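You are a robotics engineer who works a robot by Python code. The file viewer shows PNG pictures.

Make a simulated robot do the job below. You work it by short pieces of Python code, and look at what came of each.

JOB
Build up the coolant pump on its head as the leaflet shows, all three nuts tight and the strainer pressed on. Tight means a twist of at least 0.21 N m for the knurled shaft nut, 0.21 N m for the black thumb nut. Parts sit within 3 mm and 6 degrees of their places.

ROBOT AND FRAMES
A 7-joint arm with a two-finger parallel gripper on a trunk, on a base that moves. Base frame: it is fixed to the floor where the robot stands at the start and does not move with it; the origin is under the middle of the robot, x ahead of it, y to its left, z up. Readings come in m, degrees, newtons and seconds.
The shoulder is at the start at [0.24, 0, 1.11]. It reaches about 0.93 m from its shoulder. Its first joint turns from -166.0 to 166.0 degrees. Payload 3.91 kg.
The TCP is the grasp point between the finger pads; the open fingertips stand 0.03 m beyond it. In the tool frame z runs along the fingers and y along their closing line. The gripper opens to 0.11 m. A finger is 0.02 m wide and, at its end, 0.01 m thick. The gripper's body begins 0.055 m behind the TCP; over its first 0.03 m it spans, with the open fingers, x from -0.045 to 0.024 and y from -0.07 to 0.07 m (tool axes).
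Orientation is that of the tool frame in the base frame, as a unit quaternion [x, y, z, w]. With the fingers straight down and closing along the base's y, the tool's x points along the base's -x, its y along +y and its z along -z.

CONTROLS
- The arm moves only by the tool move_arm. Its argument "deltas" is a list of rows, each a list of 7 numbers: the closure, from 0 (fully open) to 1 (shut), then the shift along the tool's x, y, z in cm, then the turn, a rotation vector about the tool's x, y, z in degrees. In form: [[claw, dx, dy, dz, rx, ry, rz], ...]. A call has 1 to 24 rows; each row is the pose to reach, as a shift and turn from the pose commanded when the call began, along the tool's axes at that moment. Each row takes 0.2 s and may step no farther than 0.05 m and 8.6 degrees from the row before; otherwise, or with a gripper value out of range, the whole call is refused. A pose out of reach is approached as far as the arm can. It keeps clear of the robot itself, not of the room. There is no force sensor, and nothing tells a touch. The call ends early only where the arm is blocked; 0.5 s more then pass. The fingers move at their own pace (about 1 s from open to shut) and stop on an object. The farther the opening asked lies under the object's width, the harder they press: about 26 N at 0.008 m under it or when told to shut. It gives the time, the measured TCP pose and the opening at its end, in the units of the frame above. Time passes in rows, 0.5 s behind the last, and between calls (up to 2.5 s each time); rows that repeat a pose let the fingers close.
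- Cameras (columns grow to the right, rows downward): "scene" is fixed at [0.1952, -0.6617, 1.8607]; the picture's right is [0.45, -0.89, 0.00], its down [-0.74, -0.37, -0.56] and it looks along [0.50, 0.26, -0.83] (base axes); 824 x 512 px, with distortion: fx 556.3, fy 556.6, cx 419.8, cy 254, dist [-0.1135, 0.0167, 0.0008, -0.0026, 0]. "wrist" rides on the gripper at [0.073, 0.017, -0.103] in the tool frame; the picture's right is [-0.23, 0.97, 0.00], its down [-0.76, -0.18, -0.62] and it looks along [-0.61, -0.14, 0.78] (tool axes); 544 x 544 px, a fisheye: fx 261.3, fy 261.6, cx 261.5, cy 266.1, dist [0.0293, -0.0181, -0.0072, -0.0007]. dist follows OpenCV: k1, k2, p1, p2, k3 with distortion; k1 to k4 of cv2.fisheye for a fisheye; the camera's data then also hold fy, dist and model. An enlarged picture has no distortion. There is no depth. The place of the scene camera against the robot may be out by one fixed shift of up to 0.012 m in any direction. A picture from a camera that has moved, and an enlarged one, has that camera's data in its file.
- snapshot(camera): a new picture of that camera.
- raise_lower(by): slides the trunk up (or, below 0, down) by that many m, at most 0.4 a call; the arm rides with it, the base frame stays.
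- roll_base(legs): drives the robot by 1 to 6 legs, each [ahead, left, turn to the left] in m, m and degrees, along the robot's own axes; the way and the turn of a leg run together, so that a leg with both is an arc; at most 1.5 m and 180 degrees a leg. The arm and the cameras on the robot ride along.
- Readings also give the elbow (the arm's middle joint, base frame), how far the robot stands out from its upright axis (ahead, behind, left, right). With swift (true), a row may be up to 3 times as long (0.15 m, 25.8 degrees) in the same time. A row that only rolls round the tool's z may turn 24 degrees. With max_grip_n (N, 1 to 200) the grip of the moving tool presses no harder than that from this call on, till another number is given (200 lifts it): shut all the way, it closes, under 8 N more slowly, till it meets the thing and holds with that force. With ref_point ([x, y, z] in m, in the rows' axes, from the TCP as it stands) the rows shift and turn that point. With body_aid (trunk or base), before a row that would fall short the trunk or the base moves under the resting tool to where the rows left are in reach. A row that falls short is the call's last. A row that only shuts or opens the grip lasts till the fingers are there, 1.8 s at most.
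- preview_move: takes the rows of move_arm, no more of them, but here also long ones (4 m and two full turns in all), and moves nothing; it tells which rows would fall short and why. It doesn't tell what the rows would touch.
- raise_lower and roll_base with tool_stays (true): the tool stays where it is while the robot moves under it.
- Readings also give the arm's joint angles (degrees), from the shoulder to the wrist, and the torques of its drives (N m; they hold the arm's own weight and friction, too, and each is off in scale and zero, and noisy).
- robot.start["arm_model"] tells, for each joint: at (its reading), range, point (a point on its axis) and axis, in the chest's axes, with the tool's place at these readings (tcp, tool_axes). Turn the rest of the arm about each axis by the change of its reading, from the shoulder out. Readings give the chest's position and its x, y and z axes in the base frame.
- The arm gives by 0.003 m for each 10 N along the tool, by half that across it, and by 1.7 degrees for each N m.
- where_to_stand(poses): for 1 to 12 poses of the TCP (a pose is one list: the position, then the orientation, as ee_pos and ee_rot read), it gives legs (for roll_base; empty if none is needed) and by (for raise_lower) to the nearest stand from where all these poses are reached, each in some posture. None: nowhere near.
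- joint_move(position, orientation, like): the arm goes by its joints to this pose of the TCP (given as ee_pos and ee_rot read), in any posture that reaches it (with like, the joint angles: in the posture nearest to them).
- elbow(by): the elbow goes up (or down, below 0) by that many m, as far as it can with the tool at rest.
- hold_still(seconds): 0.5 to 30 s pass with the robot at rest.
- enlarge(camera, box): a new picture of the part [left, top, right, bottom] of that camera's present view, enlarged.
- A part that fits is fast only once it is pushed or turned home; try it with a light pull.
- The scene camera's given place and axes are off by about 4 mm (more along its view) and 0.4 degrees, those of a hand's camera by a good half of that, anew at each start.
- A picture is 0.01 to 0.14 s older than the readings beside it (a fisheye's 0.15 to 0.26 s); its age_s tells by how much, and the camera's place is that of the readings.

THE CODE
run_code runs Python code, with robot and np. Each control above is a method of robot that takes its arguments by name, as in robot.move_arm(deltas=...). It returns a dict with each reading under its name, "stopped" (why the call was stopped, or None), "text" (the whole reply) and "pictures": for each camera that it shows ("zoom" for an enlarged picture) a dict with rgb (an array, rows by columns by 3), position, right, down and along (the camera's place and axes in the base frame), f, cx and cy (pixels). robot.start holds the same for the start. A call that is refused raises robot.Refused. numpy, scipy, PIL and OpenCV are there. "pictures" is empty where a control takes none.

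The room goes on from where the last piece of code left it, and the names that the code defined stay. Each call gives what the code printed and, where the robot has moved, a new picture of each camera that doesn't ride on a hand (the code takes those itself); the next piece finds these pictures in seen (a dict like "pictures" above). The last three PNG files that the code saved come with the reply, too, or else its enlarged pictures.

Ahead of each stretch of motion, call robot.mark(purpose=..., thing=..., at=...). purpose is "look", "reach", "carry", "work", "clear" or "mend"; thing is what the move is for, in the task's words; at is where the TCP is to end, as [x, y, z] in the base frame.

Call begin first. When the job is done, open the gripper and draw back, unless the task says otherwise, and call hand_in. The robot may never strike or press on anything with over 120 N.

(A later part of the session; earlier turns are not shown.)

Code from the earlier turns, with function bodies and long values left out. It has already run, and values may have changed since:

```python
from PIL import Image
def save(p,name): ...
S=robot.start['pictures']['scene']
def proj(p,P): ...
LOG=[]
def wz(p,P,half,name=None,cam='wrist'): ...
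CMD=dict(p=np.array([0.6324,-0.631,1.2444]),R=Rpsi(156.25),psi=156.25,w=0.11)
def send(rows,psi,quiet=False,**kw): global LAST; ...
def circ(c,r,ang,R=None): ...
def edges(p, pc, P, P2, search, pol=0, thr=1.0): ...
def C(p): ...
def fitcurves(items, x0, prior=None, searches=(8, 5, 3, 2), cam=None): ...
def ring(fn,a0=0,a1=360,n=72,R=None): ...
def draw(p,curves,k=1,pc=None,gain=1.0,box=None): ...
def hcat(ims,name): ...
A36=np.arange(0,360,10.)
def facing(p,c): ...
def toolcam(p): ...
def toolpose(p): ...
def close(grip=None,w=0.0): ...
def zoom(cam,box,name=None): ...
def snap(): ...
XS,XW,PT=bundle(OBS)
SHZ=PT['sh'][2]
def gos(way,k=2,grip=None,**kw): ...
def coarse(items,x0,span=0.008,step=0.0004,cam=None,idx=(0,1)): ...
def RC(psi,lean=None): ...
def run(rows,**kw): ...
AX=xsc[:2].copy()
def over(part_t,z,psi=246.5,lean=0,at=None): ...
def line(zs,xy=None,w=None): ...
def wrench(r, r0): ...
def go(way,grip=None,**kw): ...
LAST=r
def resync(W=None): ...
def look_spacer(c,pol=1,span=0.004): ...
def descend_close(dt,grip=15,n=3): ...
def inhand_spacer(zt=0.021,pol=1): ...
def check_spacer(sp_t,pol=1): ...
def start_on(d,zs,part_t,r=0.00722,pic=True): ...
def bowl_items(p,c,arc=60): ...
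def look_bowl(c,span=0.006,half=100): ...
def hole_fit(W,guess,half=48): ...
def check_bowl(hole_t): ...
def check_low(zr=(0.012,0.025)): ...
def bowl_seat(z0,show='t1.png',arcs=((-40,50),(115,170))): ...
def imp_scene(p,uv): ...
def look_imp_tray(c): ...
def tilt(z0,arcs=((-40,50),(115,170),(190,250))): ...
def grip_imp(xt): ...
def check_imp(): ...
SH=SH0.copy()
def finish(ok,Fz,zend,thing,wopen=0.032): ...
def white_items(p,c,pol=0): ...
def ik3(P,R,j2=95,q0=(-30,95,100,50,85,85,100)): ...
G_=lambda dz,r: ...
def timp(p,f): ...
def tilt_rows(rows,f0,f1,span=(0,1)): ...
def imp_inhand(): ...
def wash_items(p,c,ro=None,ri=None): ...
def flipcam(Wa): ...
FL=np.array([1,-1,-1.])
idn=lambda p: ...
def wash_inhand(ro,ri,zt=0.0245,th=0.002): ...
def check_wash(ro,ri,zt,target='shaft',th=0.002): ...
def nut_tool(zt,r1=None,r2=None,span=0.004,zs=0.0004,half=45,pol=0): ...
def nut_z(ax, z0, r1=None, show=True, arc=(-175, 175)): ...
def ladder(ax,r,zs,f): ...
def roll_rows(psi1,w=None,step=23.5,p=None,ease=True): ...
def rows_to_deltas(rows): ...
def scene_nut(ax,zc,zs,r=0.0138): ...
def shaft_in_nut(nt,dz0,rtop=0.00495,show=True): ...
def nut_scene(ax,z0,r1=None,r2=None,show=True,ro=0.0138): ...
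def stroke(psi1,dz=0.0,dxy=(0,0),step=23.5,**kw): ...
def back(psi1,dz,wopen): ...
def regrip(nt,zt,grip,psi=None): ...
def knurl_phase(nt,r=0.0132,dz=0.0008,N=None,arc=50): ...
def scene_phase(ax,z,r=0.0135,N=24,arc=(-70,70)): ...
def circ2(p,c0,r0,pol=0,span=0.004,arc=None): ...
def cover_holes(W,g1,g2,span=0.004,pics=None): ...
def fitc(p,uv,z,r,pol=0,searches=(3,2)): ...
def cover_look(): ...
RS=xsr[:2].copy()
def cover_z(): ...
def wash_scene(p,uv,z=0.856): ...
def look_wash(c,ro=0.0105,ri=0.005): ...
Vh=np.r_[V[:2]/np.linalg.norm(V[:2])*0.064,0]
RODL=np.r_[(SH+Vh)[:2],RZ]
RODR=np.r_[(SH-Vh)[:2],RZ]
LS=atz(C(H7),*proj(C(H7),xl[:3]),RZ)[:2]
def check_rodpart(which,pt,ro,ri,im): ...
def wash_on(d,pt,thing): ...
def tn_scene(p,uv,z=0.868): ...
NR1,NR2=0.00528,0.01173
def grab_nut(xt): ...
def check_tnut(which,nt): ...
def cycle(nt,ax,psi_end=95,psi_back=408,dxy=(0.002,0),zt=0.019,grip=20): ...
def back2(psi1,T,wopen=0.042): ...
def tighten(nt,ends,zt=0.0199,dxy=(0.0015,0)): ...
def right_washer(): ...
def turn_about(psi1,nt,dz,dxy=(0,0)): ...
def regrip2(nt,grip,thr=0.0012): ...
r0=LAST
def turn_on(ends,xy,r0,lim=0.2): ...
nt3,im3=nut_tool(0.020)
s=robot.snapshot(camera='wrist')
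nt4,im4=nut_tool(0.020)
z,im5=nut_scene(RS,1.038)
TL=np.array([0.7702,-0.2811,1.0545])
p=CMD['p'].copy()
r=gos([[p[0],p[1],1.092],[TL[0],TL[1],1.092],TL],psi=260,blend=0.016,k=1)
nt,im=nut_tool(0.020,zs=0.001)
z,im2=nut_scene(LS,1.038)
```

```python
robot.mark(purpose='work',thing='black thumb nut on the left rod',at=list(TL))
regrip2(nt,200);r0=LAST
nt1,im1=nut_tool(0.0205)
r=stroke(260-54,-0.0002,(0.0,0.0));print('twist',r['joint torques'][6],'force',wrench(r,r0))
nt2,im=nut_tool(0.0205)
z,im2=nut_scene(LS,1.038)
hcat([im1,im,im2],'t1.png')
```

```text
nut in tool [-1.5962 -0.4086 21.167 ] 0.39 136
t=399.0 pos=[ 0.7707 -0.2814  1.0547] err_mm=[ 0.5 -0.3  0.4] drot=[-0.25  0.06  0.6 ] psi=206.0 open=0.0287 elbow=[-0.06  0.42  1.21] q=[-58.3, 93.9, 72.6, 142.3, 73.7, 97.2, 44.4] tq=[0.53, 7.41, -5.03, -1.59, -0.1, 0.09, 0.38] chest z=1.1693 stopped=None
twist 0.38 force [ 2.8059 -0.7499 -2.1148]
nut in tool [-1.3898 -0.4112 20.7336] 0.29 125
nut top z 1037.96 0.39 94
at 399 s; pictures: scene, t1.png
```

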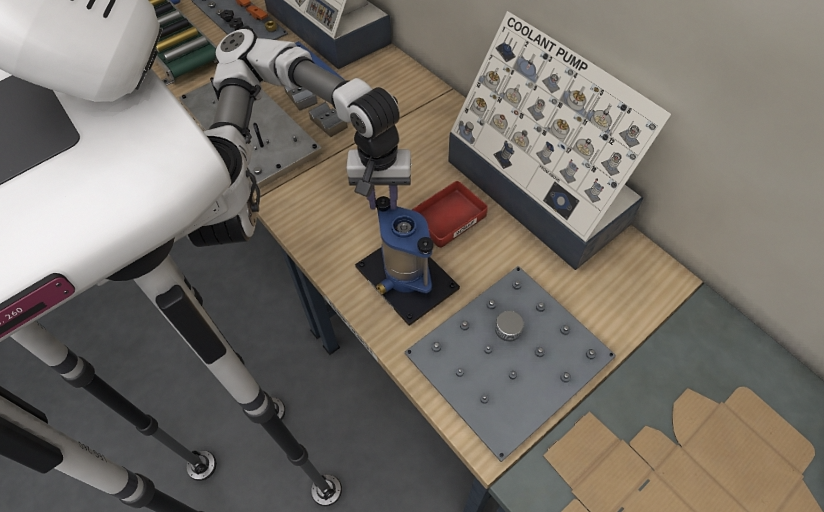

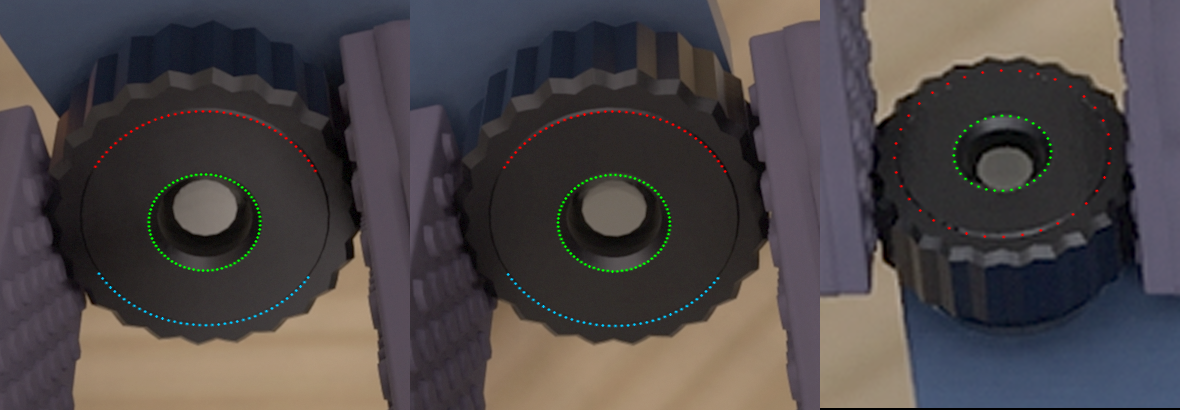

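```python
for c,r in LOG:
    if 'joint torques' in r and r['clock']>150 and abs(c['p'][0]-SH[0])<0.006 and abs(c['p'][1]-SH[1])<0.006 and c['p'][2]<1.06 and r['clock']<260:
        print(round(r['clock'],1),round(float(c['psi']),1),round(c['p'][2],4),r['opening'],r['joint torques'][6],r['joint angles'][6])
fr=[r['joint torques'][6] for c,r in LOG if 'joint torques' in r and c['w']>0.035]
print(np.mean(fr),np.std(fr),len(fr))
```

```text
154.7 246.5 1.035 0.0877 0.01 -1.9
155.8 246.5 1.024 0.0877 -0.04 -2.0
156.5 246.5 1.024 0.0999 -0.03 -2.0
167.3 246.5 1.0467 0.0205 0.06 -3.9
168.1 246.5 1.0265 0.0205 0.02 -4.3
168.9 246.5 1.0265 0.0328 -0.02 -4.3
176.6 246.5 1.0535 0.0262 0.01 -3.8
177.9 246.5 1.0395 0.0262 0.03 -4.1
178.6 246.5 1.03 0.0262 -0.04 -4.3
179.4 246.5 1.03 0.0383 0.03 -4.3
187.3 246.5 1.0576 0.0273 0.0 -3.9
188.4 246.5 1.0486 0.0273 -0.01 -3.8
189.0 246.5 1.0456 0.0273 -0.05 -3.8
191.0 86.5 1.0456 0.0273 0.05 154.2
192.0 86.5 1.0456 0.0373 -0.05 153.9
195.5 400.0 1.0456 0.0373 0.04 -154.0
196.8 400.0 1.0444 0.0266 -0.03 -154.1
200.2 90.0 1.0394 0.0266 0.04 150.5
201.2 90.0 1.0394 0.0369 -0.04 150.6
204.6 400.0 1.0424 0.0369 0.05 -154.0
205.7 400.0 1.0424 0.027 -0.01 -153.7
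209.2 90.0 1.0384 0.0264 0.04 150.7
209.9 90.0 1.0384 0.0364 -0.09 150.8
213.3 400.0 1.0407 0.0364 0.04 -154.4
214.5 400.0 1.0407 0.027 0.06 -154.4
217.8 90.0 1.0367 0.0267 0.08 151.0
218.6 90.0 1.0367 0.0366 -0.05 151.1
222.1 400.0 1.039 0.0366 0.05 -153.9
223.2 400.0 1.0403 0.0271 0.03 -153.7
226.6 90.0 1.0363 0.0273 0.17 150.2
227.5 84.0 1.0363 0.0271 0.25 155.9
228.4 77.0 1.0363 0.0268 0.14 162.9
229.4 77.0 1.0363 0.0365 0.0 162.9
233.0 395.0 1.0373 0.0365 -0.03 -150.0
233.9 395.0 1.037 0.027 0.06 -150.0
234.8 372.0 1.037 0.0269 0.26 -128.5
235.3 350.0 1.037 0.0278 0.17 -107.2
236.1 350.0 1.037 0.0371 0.02 -106.7
249.2 246.7 1.055 0.0478 0.0 -3.4
250.3 246.7 1.047 0.0478 0.0 -3.2
251.5 246.7 1.044 0.0478 -0.01 -3.5
252.3 246.7 1.0499 0.0597 0.05 -3.5
-0.0069642857142857145 0.045900499641582757 56
at 399 s; pictures: none, as the robot has not moved
```

```python
print(PT['st'])
St=wz(S,PT['st'],69,cam='scene');save(St,'s1.png')
p=zoom('scene',[440,105,540,175],'l1.png')
p=zoom('scene',[470,125,550,180],'l2.png')
```

```text
[ 0.7247 -0.5851  0.873 ]
at 399 s; pictures: s1.png, l1.png, l2.png
```

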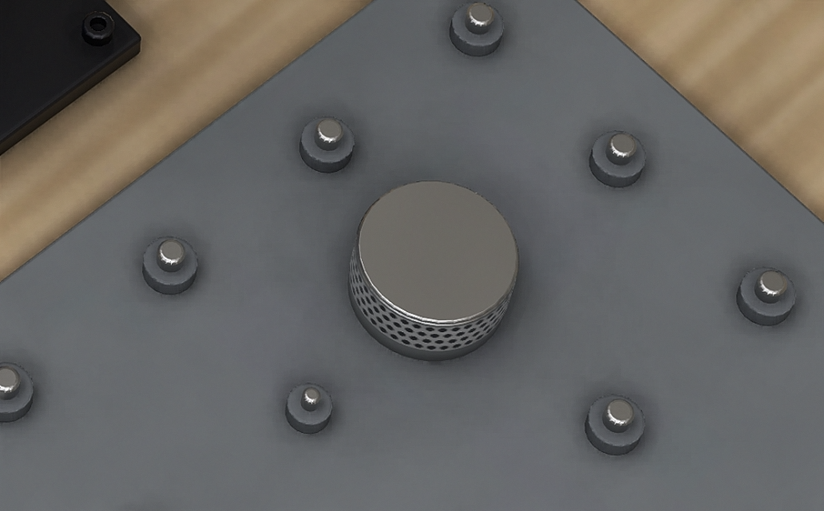

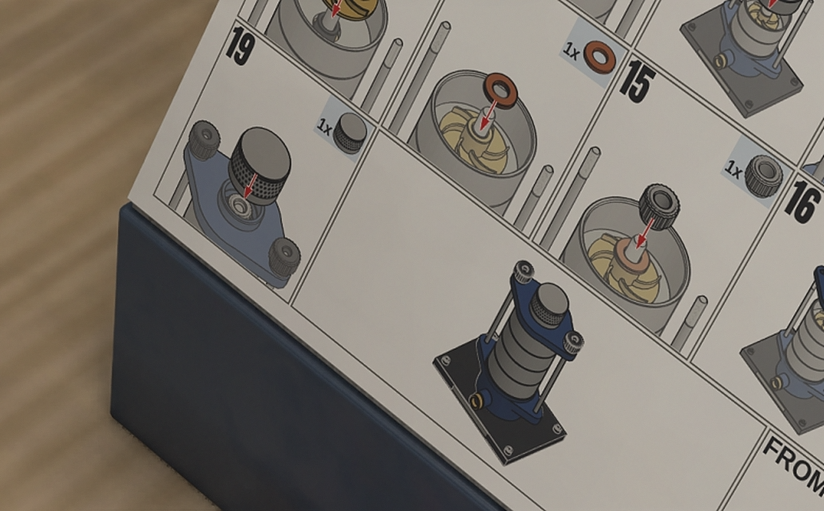

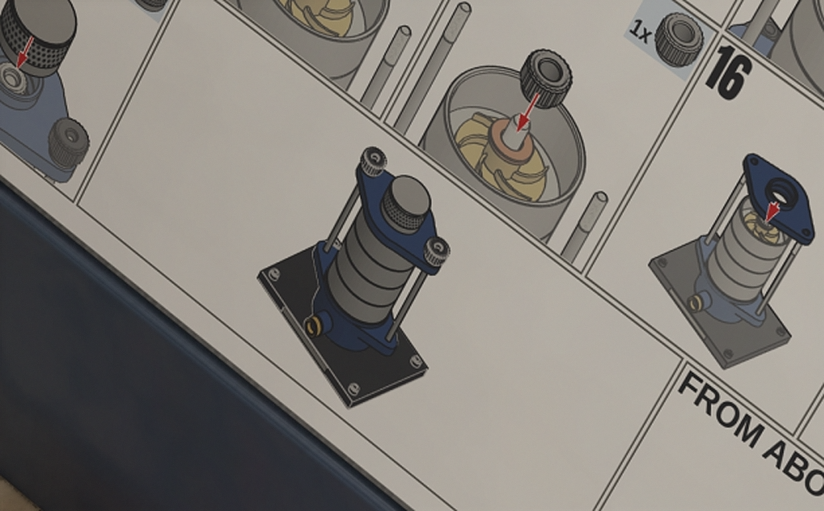

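```python
St=wz(S,PT['st'],69,cam='scene');fs=facing(St,PT['st'])
# x: cx,cy,ztop,rtop,rbot
it=[(St,ring(lambda x:(x[:3],x[3]),fs+100,fs+260),0),(St,ring(lambda x:(x[:3],x[3]),fs-70,fs+70),0),(St,ring(lambda x:([x[0],x[1],0.846],x[4]),fs-80,fs+80),0)]
x0=[0.7247,-0.5851,0.873,0.0262,0.0282]
x,e,k=fitcurves(it,x0,searches=(6,4,3,2),prior=[1,1,1,1,1]);print(x,e,k)
u,v=proj(C(St),x[:3])
hcat([draw(St,[i[1](x)[0][::2] for i in it],4,gain=1.5,box=[int(q) for q in (u-105,v-90,u+100,v+125)])],'t1.png')
```

```text
[ 0.7259 -0.5845  0.8742  0.0267  0.0277] 0.12922204305431495 216
at 399 s; pictures: t1.png
```

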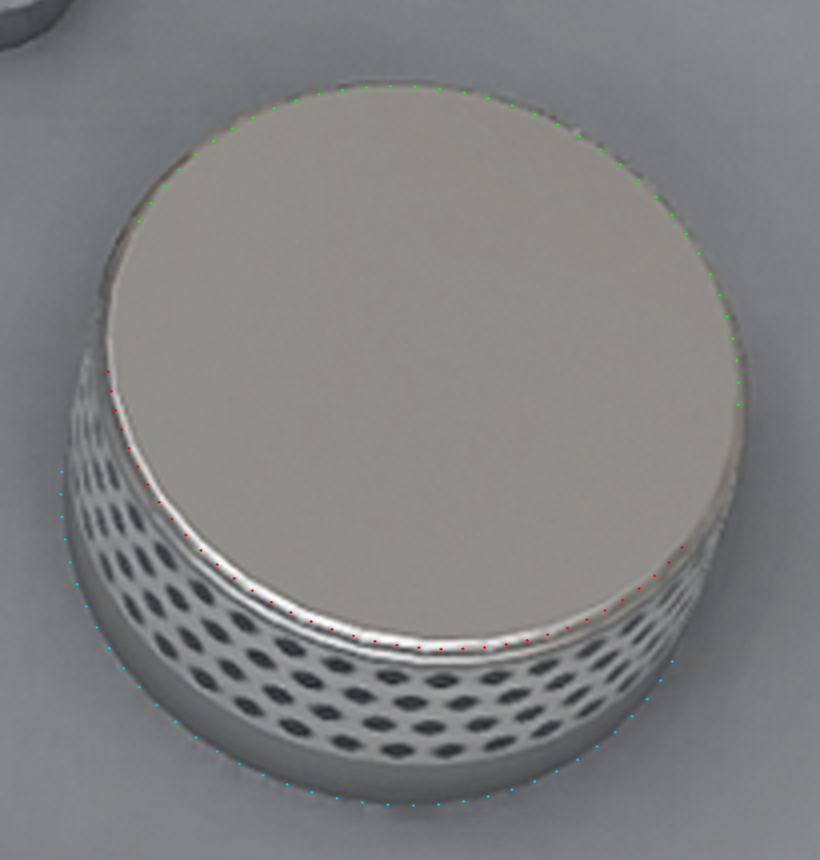

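```python
W=snap();save(W,'w.png')
def landmarks(W,which=('shaft','collar','R'),zb=0.003):
    out={};ims=[]
    if 'shaft' in which:
        g=np.r_[SH[:2],SHZ-zb];p=wz(C(W),g,40);it=[(p,ring(lambda y:(y[:3],0.00495)),-1),(p,ring(lambda y:(y[:3]+[0,0,0.001],0.00735)),0),(p,ring(lambda y:(y[:3]+[0,0,0.001],0.01045)),0)]
        y=coarse(it,g,0.004,0.0002);y,e,k=fitcurves(it,y,searches=(3,2),prior=[1,1,1e-6]);out['shaft']=y;print('shaft',(y-g)*1000,round(e,2),k)
        ims.append(draw(p,[i[1](y)[0][::2] for i in it],gain=1.5))
    if 'collar' in which:
        g=np.r_[SH[:2],1.028-zb];p=wz(C(W),g,70);it=[(p,ring(lambda y:(y[:3],y[3])),0),(p,ring(lambda y:(y[:3],y[4])),0)]
        y=coarse(it,[*g,0.0207,0.0232],0.004,0.0002);y,e,k=fitcurves(it,y,searches=(3,2),prior=[1,1,1e-6,1,1]);out['collar']=y;print('collar',(y[:3]-g)*1000,y[3:]*1000,round(e,2),k)
        ims.append(draw(p,[i[1](y)[0] for i in it],gain=1.8))
    for nm,RO in (('R',RODR),('L',RODL)):
        if nm in which:
            g=np.r_[RO[:2],1.0378-zb];p=wz(C(W),g,45);it=[(p,ring(lambda y:(y[:3],NR1)),0),(p,ring(lambda y:(y[:3],NR2)),0),(p,ring(lambda y:(y[:3]-[0,0,0.0025],0.003)),0)]
            y=coarse(it,g,0.005,0.0002);y,e,k=fitcurves(it,y,searches=(3,2),prior=[1,1,1e-6]);out[nm]=y;print(nm,(y-g)*1000,round(e,2),k)
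            ims.append(draw(p,[i[1](y)[0][::2] for i in it],gain=1.8))
    return out,ims
o,ims=landmarks(W);hcat(ims,'t1.png');print(toolpose(W)[0]+toolpose(W)[1]@nt2,Vh)
```

```text
shaft [-2.8571  0.4534  0.    ] 0.3 202
collar [-3.0913 -0.2136  0.    ] [20.3364 23.4373] 0.31 137
R [-6.0325  0.6502  0.    ] 0.48 173
[ 0.7722 -0.2813  1.0335] [0.0256 0.0586 0.    ]
at 399 s; pictures: w.png, t1.png
```

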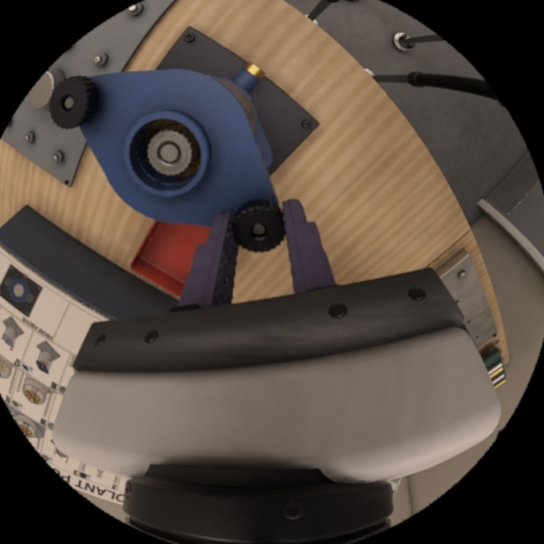

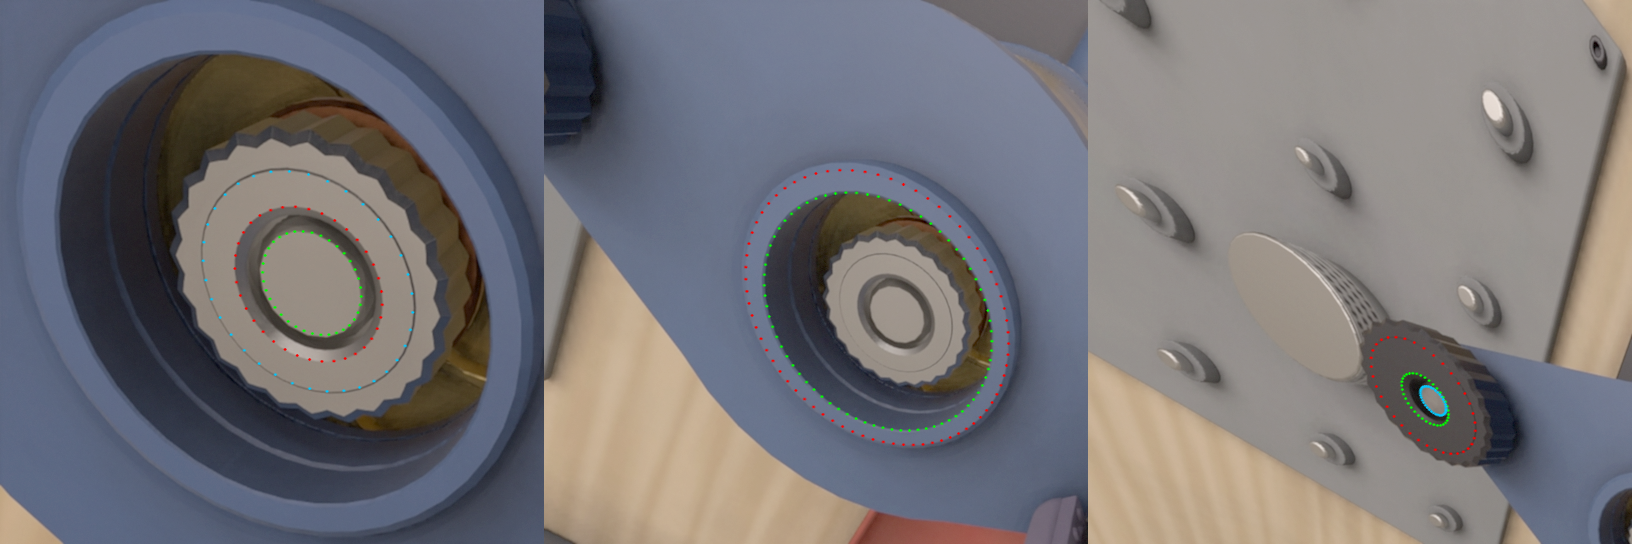

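```python
robot.mark(purpose='clear',thing='left thumb nut',at=[CMD['p'][0],CMD['p'][1],1.10])
send([(CMD['p'],CMD['R'],0.044)],CMD['psi'],quiet=True)
ST=np.array([0.7245,-0.5845])
robot.mark(purpose='reach',thing='strainer',at=[ST[0],ST[1],0.881])
p=CMD['p'].copy()
r=gos([[p[0],p[1],1.105],[0.735,-0.50,1.10],[ST[0],ST[1],0.99],[ST[0],ST[1],0.919]],psi=215,w=0.072,blend=0.045)
def strainer_tool(zt,span=0.008,zs=0.002,r=0.0262,half=85):
    W=snap();q,f=flipcam(wz(toolcam(W),[0,0,zt],half))
    it=[(q,ring(lambda x:(x[:3],x[3]),f-62,f+62,50),0),(q,ring(lambda x:(x[:3],x[3]),f+118,f+242,50),0)]
    x0=coarse(it,[0,0,-zt,r],span,0.0003,cam=idn);x,e,k=fitcurves(it,x0,searches=(3,2),cam=idn,prior=[1,1,zs,0.0001])
    print('strainer in tool',FL*x[:3]*1000,x[3]*1000,round(e,2),k);return FL*x[:3],draw(q,[i[1](x)[0] for i in it],2,pc=q,gain=1.3)
xt,im=strainer_tool(0.046);hcat([im],'t1.png')
```

```text
t=403.3 pos=[ 0.7249 -0.5849  0.9187] err_mm=[ 0.4 -0.4 -0.3] drot=[ 0.    0.   -0.09] psi=215.0 open=0.0723 elbow=[0.08 0.12 1.18] q=[-4.5, 93.6, 99.4, 101.5, 88.3, 80.1, 25.2] tq=[-0.34, 11.18, -6.55, 0.03, 0.04, -0.07, -0.02] chest z=1.1693 stopped=None
strainer in tool [ 0.3079  0.8611 43.191 ] 26.204440077753084 0.18 100
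at 403 s; pictures: scene, t1.png
```

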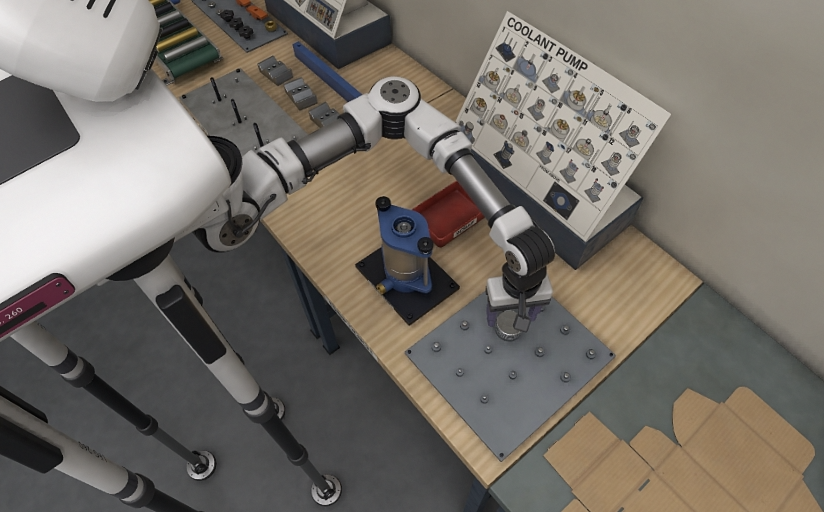

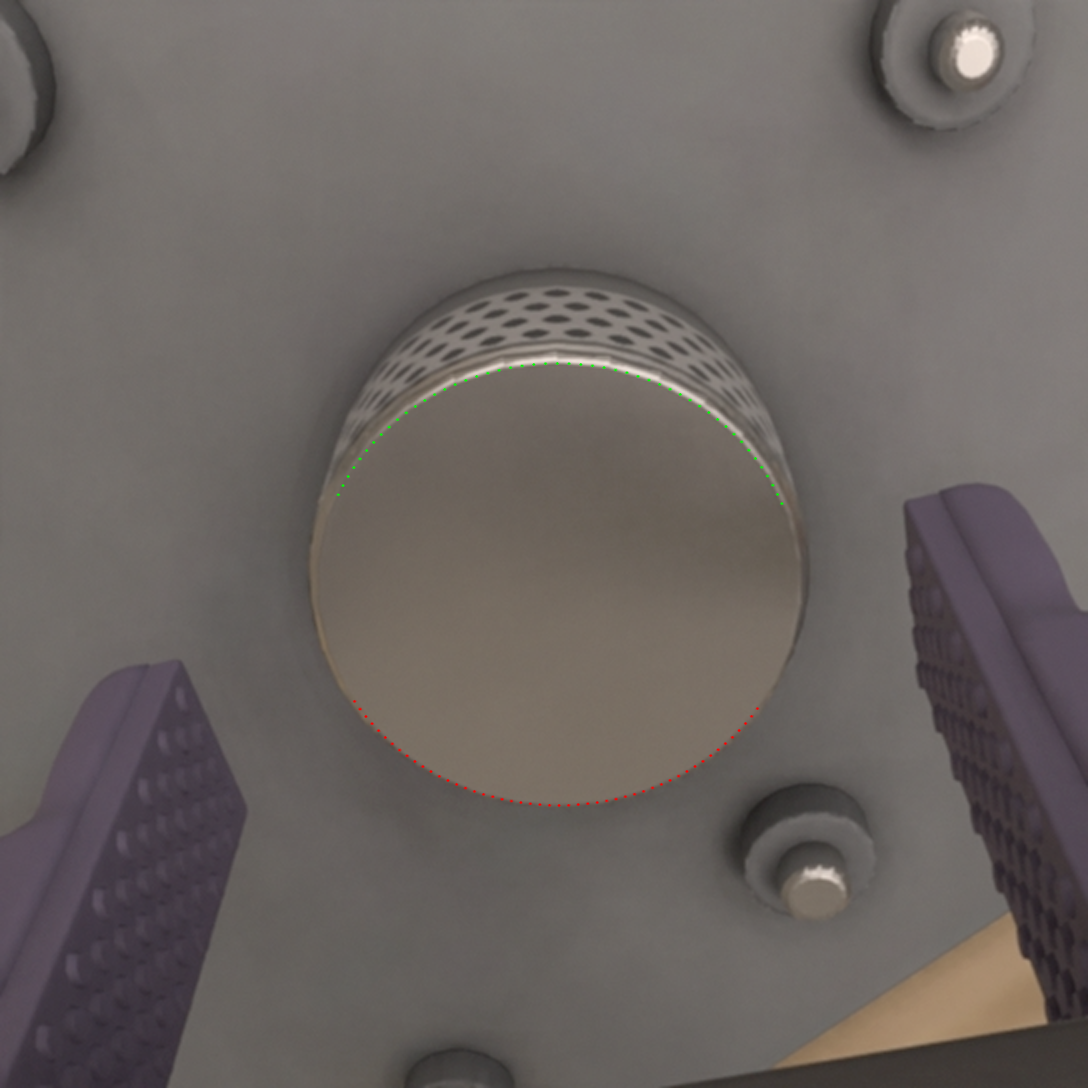

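```python
W0=snap();t0,R0=toolpose(W0);xt0=xt.copy()
dv=RC(CMD['psi'])@[-0.0004,0.0005,0.037]
r=gos([CMD['p']+[dv[0],dv[1],dv[2]*0.55],CMD['p']+dv],n=4,blend=0.004,k=1)
xt,im=strainer_tool(0.008,span=0.005,half=105);hcat([im],'t1.png')
t1,R1=toolpose(snap())
print(t0+R0@xt0,t1+R1@xt,t0-t1)
```

```text
t=404.6 pos=[ 0.7255 -0.5857  0.8823] err_mm=[ 1.  -1.8  0.3] drot=[ 0.    0.   -0.09] psi=215.0 open=0.0723 elbow=[0.08 0.12 1.17] q=[-3.9, 91.0, 102.6, 100.6, 91.4, 77.5, 25.2] tq=[0.04, 11.19, -6.36, 0.22, 0.09, -0.16, -0.07] chest z=1.1693 stopped=None
strainer in tool [0.9489 0.3671 6.3454] 26.20465595424427 0.17 100
[ 0.7243 -0.5844  0.8757] [ 0.7245 -0.5853  0.876 ] [-0.0005  0.      0.0366]
at 405 s; pictures: scene, t1.png
```

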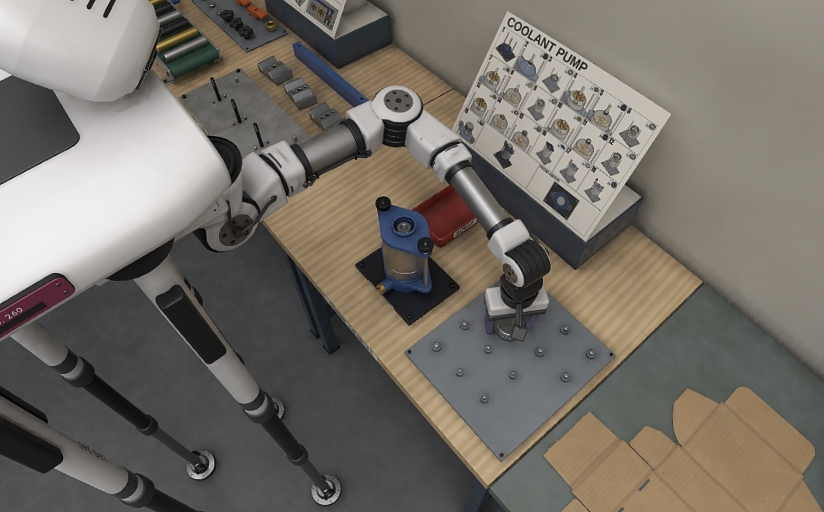

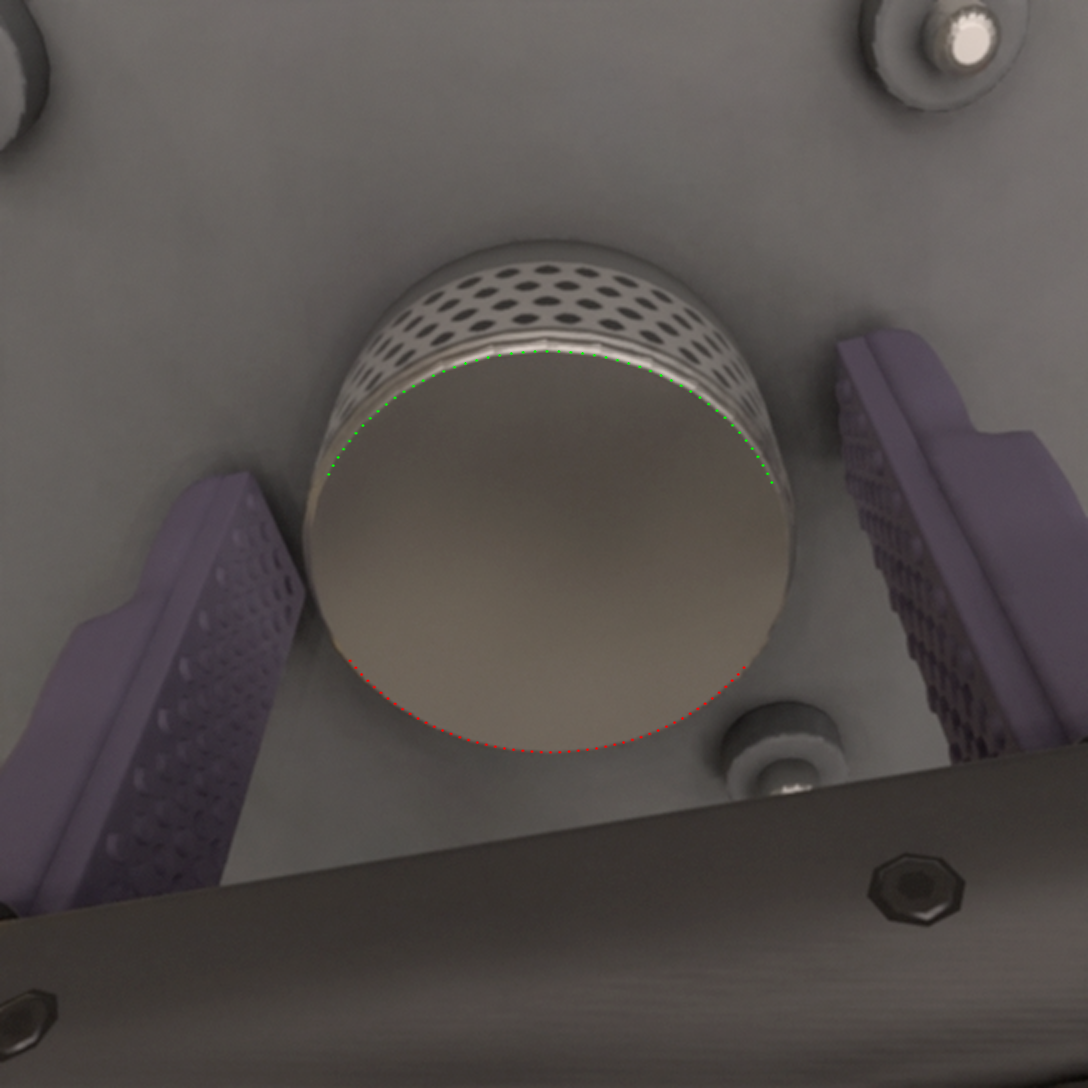

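```python
r=close(200)
def strainer_fit(x0):
    W=snap();q,f=flipcam(wz(toolcam(W),[0,0,0.008],105))
    # x: centre of top (3), r top, r bottom, height
    it=[(q,ring(lambda x:(x[:3],x[3]),f-62,f+62,50),0),(q,ring(lambda x:(x[:3],x[3]),f+118,f+242,50),0),(q,ring(lambda x:(x[:3]-[0,0,x[5]],x[4]),f-50,f+50,50),0)]
    return q,it
xt,im=strainer_tool(0.007,span=0.004,half=105)
q,it=strainer_fit(xt)
for h in (0.026,0.028,0.030):
  for rt in (0.0262,0.0266):
    x,e,k=fitcurves(it,[*(FL*xt),rt,0.0277,h],searches=(4,3,2),cam=idn,prior=[1,1,1,1e-6,1,1e-6]);print(h,rt,np.round(x*1000,2),round(e,2),k)
hcat([draw(q,[i[1](x)[0] for i in it],2,pc=q,gain=1.3)],'t1.png')
```

```text
t=406.1 pos=[ 0.7255 -0.5856  0.882 ] err_mm=[ 1.  -1.7  0. ] drot=[ 0.    0.   -0.09] psi=215.0 open=0.0531 elbow=[0.08 0.12 1.17] q=[-3.9, 91.0, 102.6, 100.6, 91.4, 77.5, 25.2] tq=[0.4, 11.39, -6.34, -0.03, -0.04, -0.01, 0.01] chest z=1.1693 stopped=None
strainer in tool [0.8467 0.0775 6.1876] 26.205149754463378 0.18 100
0.026 0.0262 [ 0.88 -0.07 -6.13 26.2  27.61 26.  ] 0.22 146
0.026 0.0266 [-0.2   0.21 -7.79 26.6  28.16 26.  ] 0.21 146
0.028 0.0262 [ 0.86 -0.11 -6.14 26.2  27.83 28.  ] 0.17 150
0.028 0.0266 [-0.21  0.17 -7.8  26.6  28.38 28.  ] 0.19 150
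0.03 0.0262 [ 0.87 -0.08 -6.13 26.2  27.27 30.  ] 0.17 149
0.03 0.0266 [-0.21  0.2  -7.8  26.6  27.82 30.  ] 0.14 148
at 406 s; pictures: scene, t1.png
```

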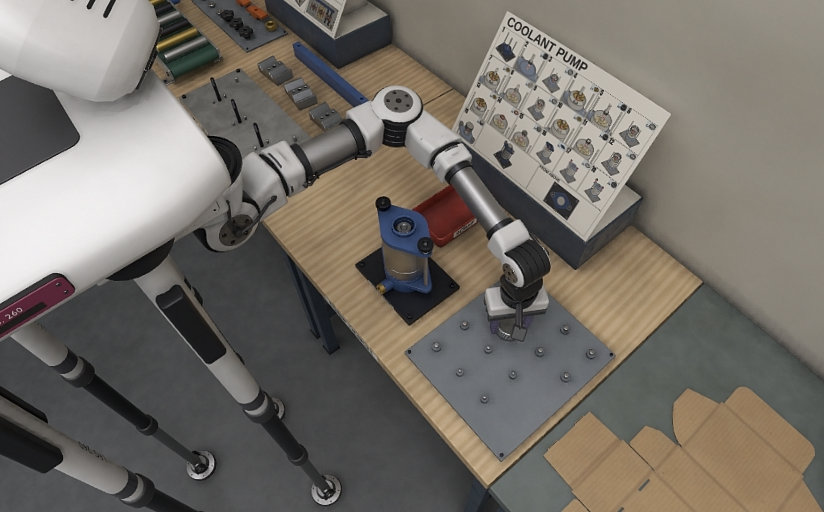

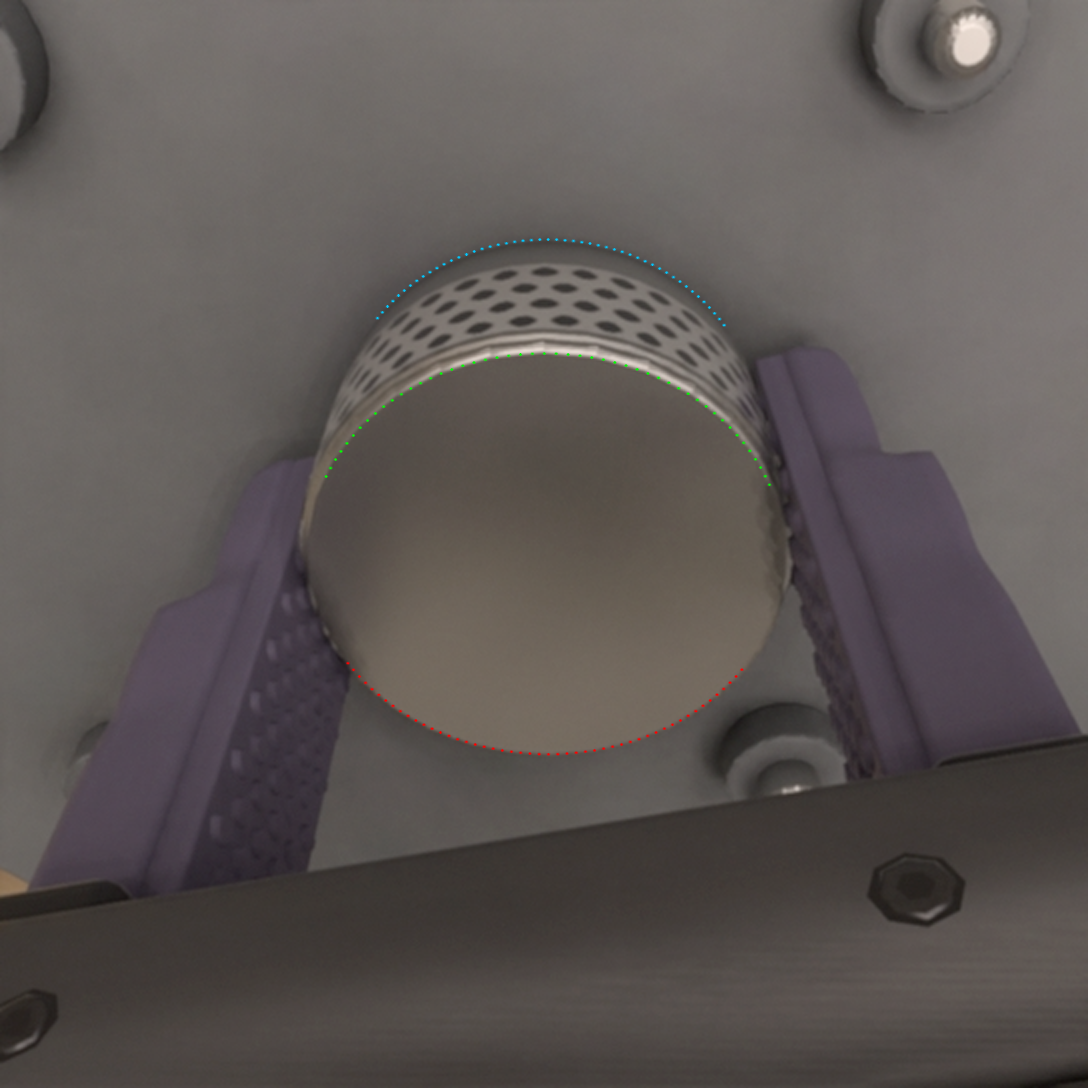

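```python
st=np.array([-0.0003,-0.0003,0.0078])
T=over(st,1.0685,psi=246.5)
robot.mark(purpose='carry',thing='strainer',at=[T[0],T[1],1.053])
p=CMD['p'].copy()
r=gos([[p[0],p[1],1.02],[0.730,-0.50,1.112],[T[0],T[1],1.112],T],psi=246.5,blend=0.035)
rfree=LAST
def check_st():
    xt,im=strainer_tool(0.0078,span=0.004,half=105,r=0.0266)
    W=snap();t,R=toolpose(W);o,ims=landmarks(W,('R',),zb=0.002)
    c=t+R@(xt+[0,0,0.030]);d=(o['R']+Vh-c)[:2];print('collar-strainer',d*1000,'bottom z',c[2])
    Sp=wz(S,[*AX,1.04],69,cam='scene');fs=facing(Sp,np.r_[AX,1.04]);u,v=proj(C(Sp),np.r_[AX,1.04]);cs=np.r_[AX-d,c[2]+0.002]
    im2=draw(Sp,[circ(cs,0.0277,A36),circ(cs+[0,0,0.030],0.0266,A36),circ(np.r_[AX,1.028],0.0242,A36)],3,gain=1.5,box=[int(q) for q in (u-130,v-130,u+130,v+130)])
    hcat([im.resize((780,780)),ims[0],im2],'t1.png');return xt,d
xt,d=check_st();save(snap(),'w.png')
```

```text
t=409.6 pos=[ 0.7442 -0.3416  1.07  ] err_mm=[-0.6 -1.5  1.5] drot=[-0.29 -0.19  0.09] psi=246.5 open=0.0531 elbow=[-0.02  0.36  1.26] q=[-47.2, 104.0, 74.2, 137.9, 69.2, 89.8, -2.7] tq=[0.51, 7.37, -4.82, -2.81, 0.12, -0.12, 0.03] chest z=1.1667 stopped=None
strainer in tool [-0.0441 -0.141   7.5847] 26.60214101660429 0.26 100
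R [-1.2719 -0.6521 -0.    ] 0.37 215
collar-strainer [-0.6186  0.5961] bottom z 1.0317961975263343
at 410 s; pictures: scene, w.png
```

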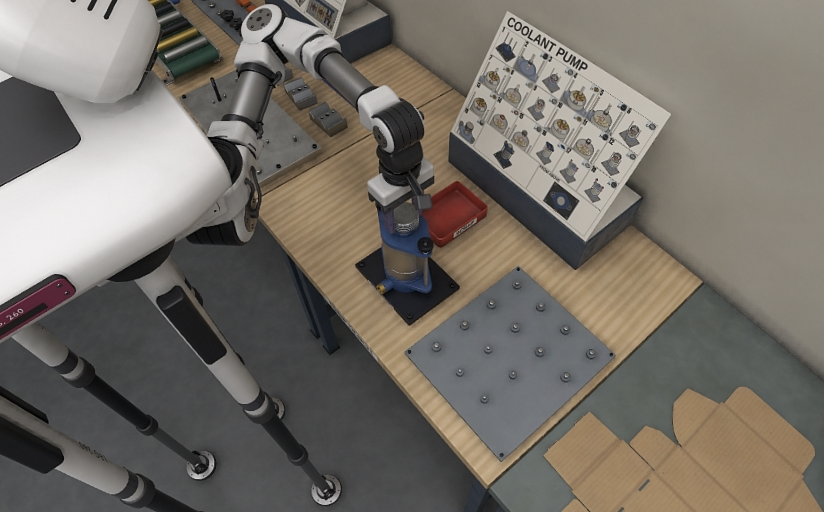

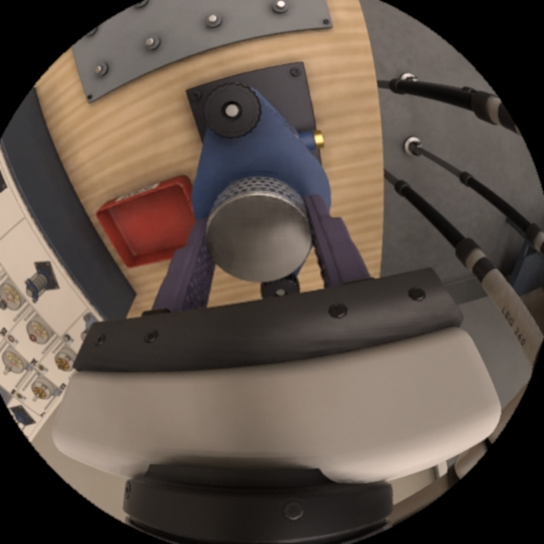

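```python
xt,d=check_st()
Image.open('t1.png').save('t2.png')
```

```text
strainer in tool [-0.0479 -0.1457  7.5983] 26.60201682168727 0.27 100
R [-1.2723 -0.6528 -0.    ] 0.37 215
collar-strainer [-0.6249  0.5938] bottom z 1.0317826368173568
at 410 s; pictures: none, as the robot has not moved
```

```python
im=Image.open('t1.png');print(im.size);im=im.resize((im.width*3//4,im.height*3//4));im.save('t3.png')
```

```text
(2104, 780)
at 410 s; pictures: t3.png
```

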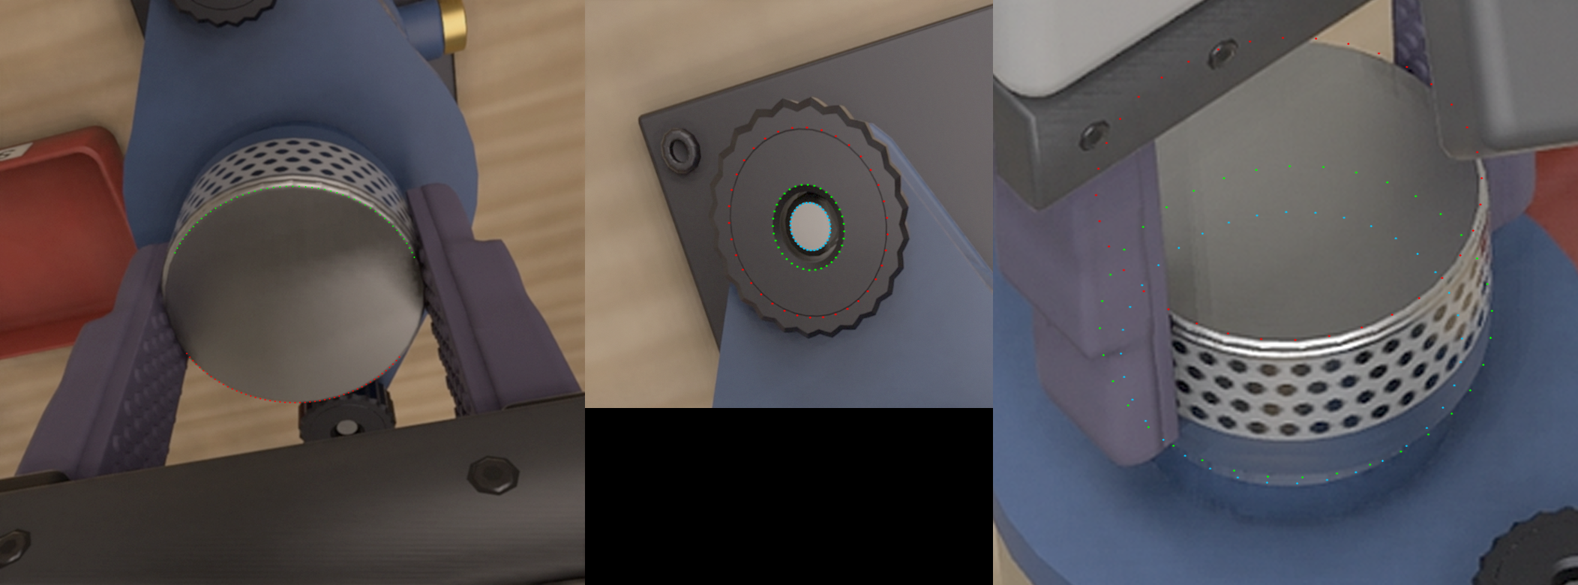

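```python
xy=CMD['p'][:2]+[-0.0005,0.0006]
try:
    r=run(line([1.067,1.0645,1.062,1.0595,1.058,1.058],xy))
except RuntimeError: resync()
print(wrench(LAST,rfree))
def st_scene(z0):
    Sp=wz(S,[*AX,1.04],69,cam='scene');fs=facing(Sp,np.r_[AX,1.04]);u,v=proj(C(Sp),np.r_[AX,1.04])
    it=[(Sp,ring(lambda x:(x[:3],0.0264),fs-25,fs+70,40),1),(Sp,ring(lambda x:(x[:3],0.0266),fs+140,fs+175,20),0)]
    best=None
    for zz in np.arange(z0-0.006,z0+0.0061,0.0004):
        sc=sum(edges(Sp,C(Sp),*i[1](np.r_[AX,zz]),1.0,i[2],6.0)[2].sum() for i in it)
        if best is None or sc>best[0]: best=(sc,zz)
    x,e,k=fitcurves(it,[*AX,best[1]],searches=(1.5,1.2),prior=[0.0002,0.0002,1]);print('strainer top',(x[:2]-AX)*1000,x[2]*1000,round(e,2),k)
    return x,draw(Sp,[circ(x,0.0266,A36),circ(x-[0,0,0.030],0.0277,A36),circ(np.r_[AX,1.018],0.0277,A36)],3,gain=1.5,box=[int(q) for q in (u-130,v-110,u+130,v+150)])
xt,im=strainer_tool(0.0078,span=0.004,half=105,r=0.0266)
x,im2=st_scene(1.053)
hcat([im.resize((780,780)),im2],'t1.png')
```

```text
t=411.0 pos=[ 0.7448 -0.3407  1.0593] err_mm=[ 0.5 -1.2  1.3] drot=[-0.29 -0.19  0.09] psi=246.5 open=0.0531 elbow=[-0.02  0.36  1.26] q=[-47.2, 103.4, 75.9, 138.6, 70.8, 89.0, -2.9] tq=[0.32, 7.7, -4.71, -2.48, 0.22, -0.04, -0.04] chest z=1.1667 stopped=None
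[-0.447  -0.2794  0.4923]
strainer in tool [-0.0262 -0.1342  7.5335] 26.602590894884447 0.26 100
strainer top [-0.0063  0.0803] 1052.770038419465 0.19 58
at 411 s; pictures: scene, t1.png
```

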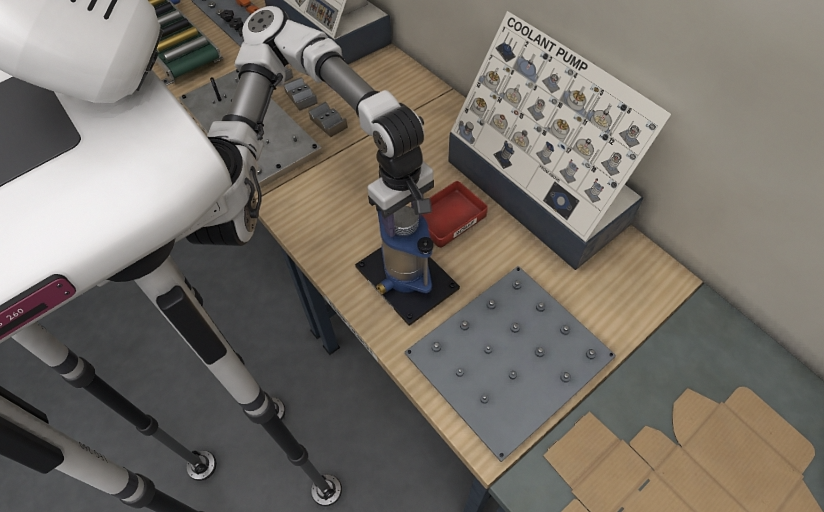

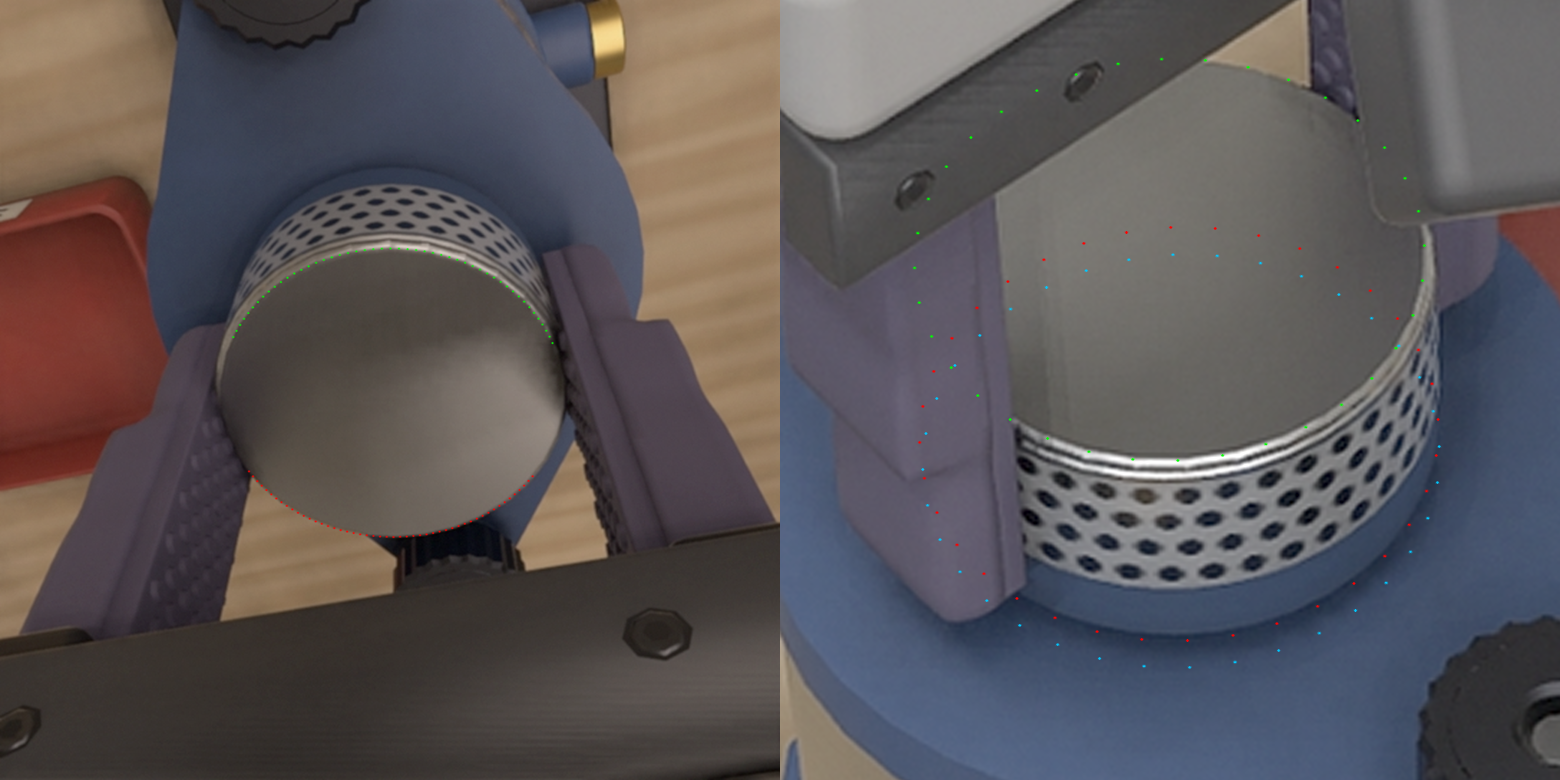

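```python
robot.mark(purpose='work',thing='strainer: press it onto the collar',at=[CMD['p'][0],CMD['p'][1],1.049])
try:
    r=run(line([1.056,1.054,1.052,1.0505,1.0505]))
except RuntimeError: resync()
print(wrench(LAST,rfree))
xt,im=strainer_tool(0.0078,span=0.004,half=105,r=0.0266)
x,im2=st_scene(1.049)
hcat([im.resize((780,780)),im2],'t1.png')
```

```text
t=412.1 pos=[ 0.7436 -0.3397  1.0548] err_mm=[-0.7 -0.2  4.3] drot=[0.   0.   0.24] psi=246.5 open=0.0531 elbow=[-0.02  0.36  1.26] q=[-47.1, 103.2, 76.8, 138.8, 71.5, 88.6, -2.9] tq=[-0.61, 7.58, -3.28, -1.74, 0.45, 0.52, -0.06] chest z=1.1669 stopped=None
[-2.417  -2.3653  4.99  ]
strainer in tool [-0.0192 -0.1463  7.5323] 26.602600381026424 0.24 100
strainer top [-0.0001  0.1703] 1047.782334883536 0.19 57
at 412 s; pictures: scene, t1.png
```

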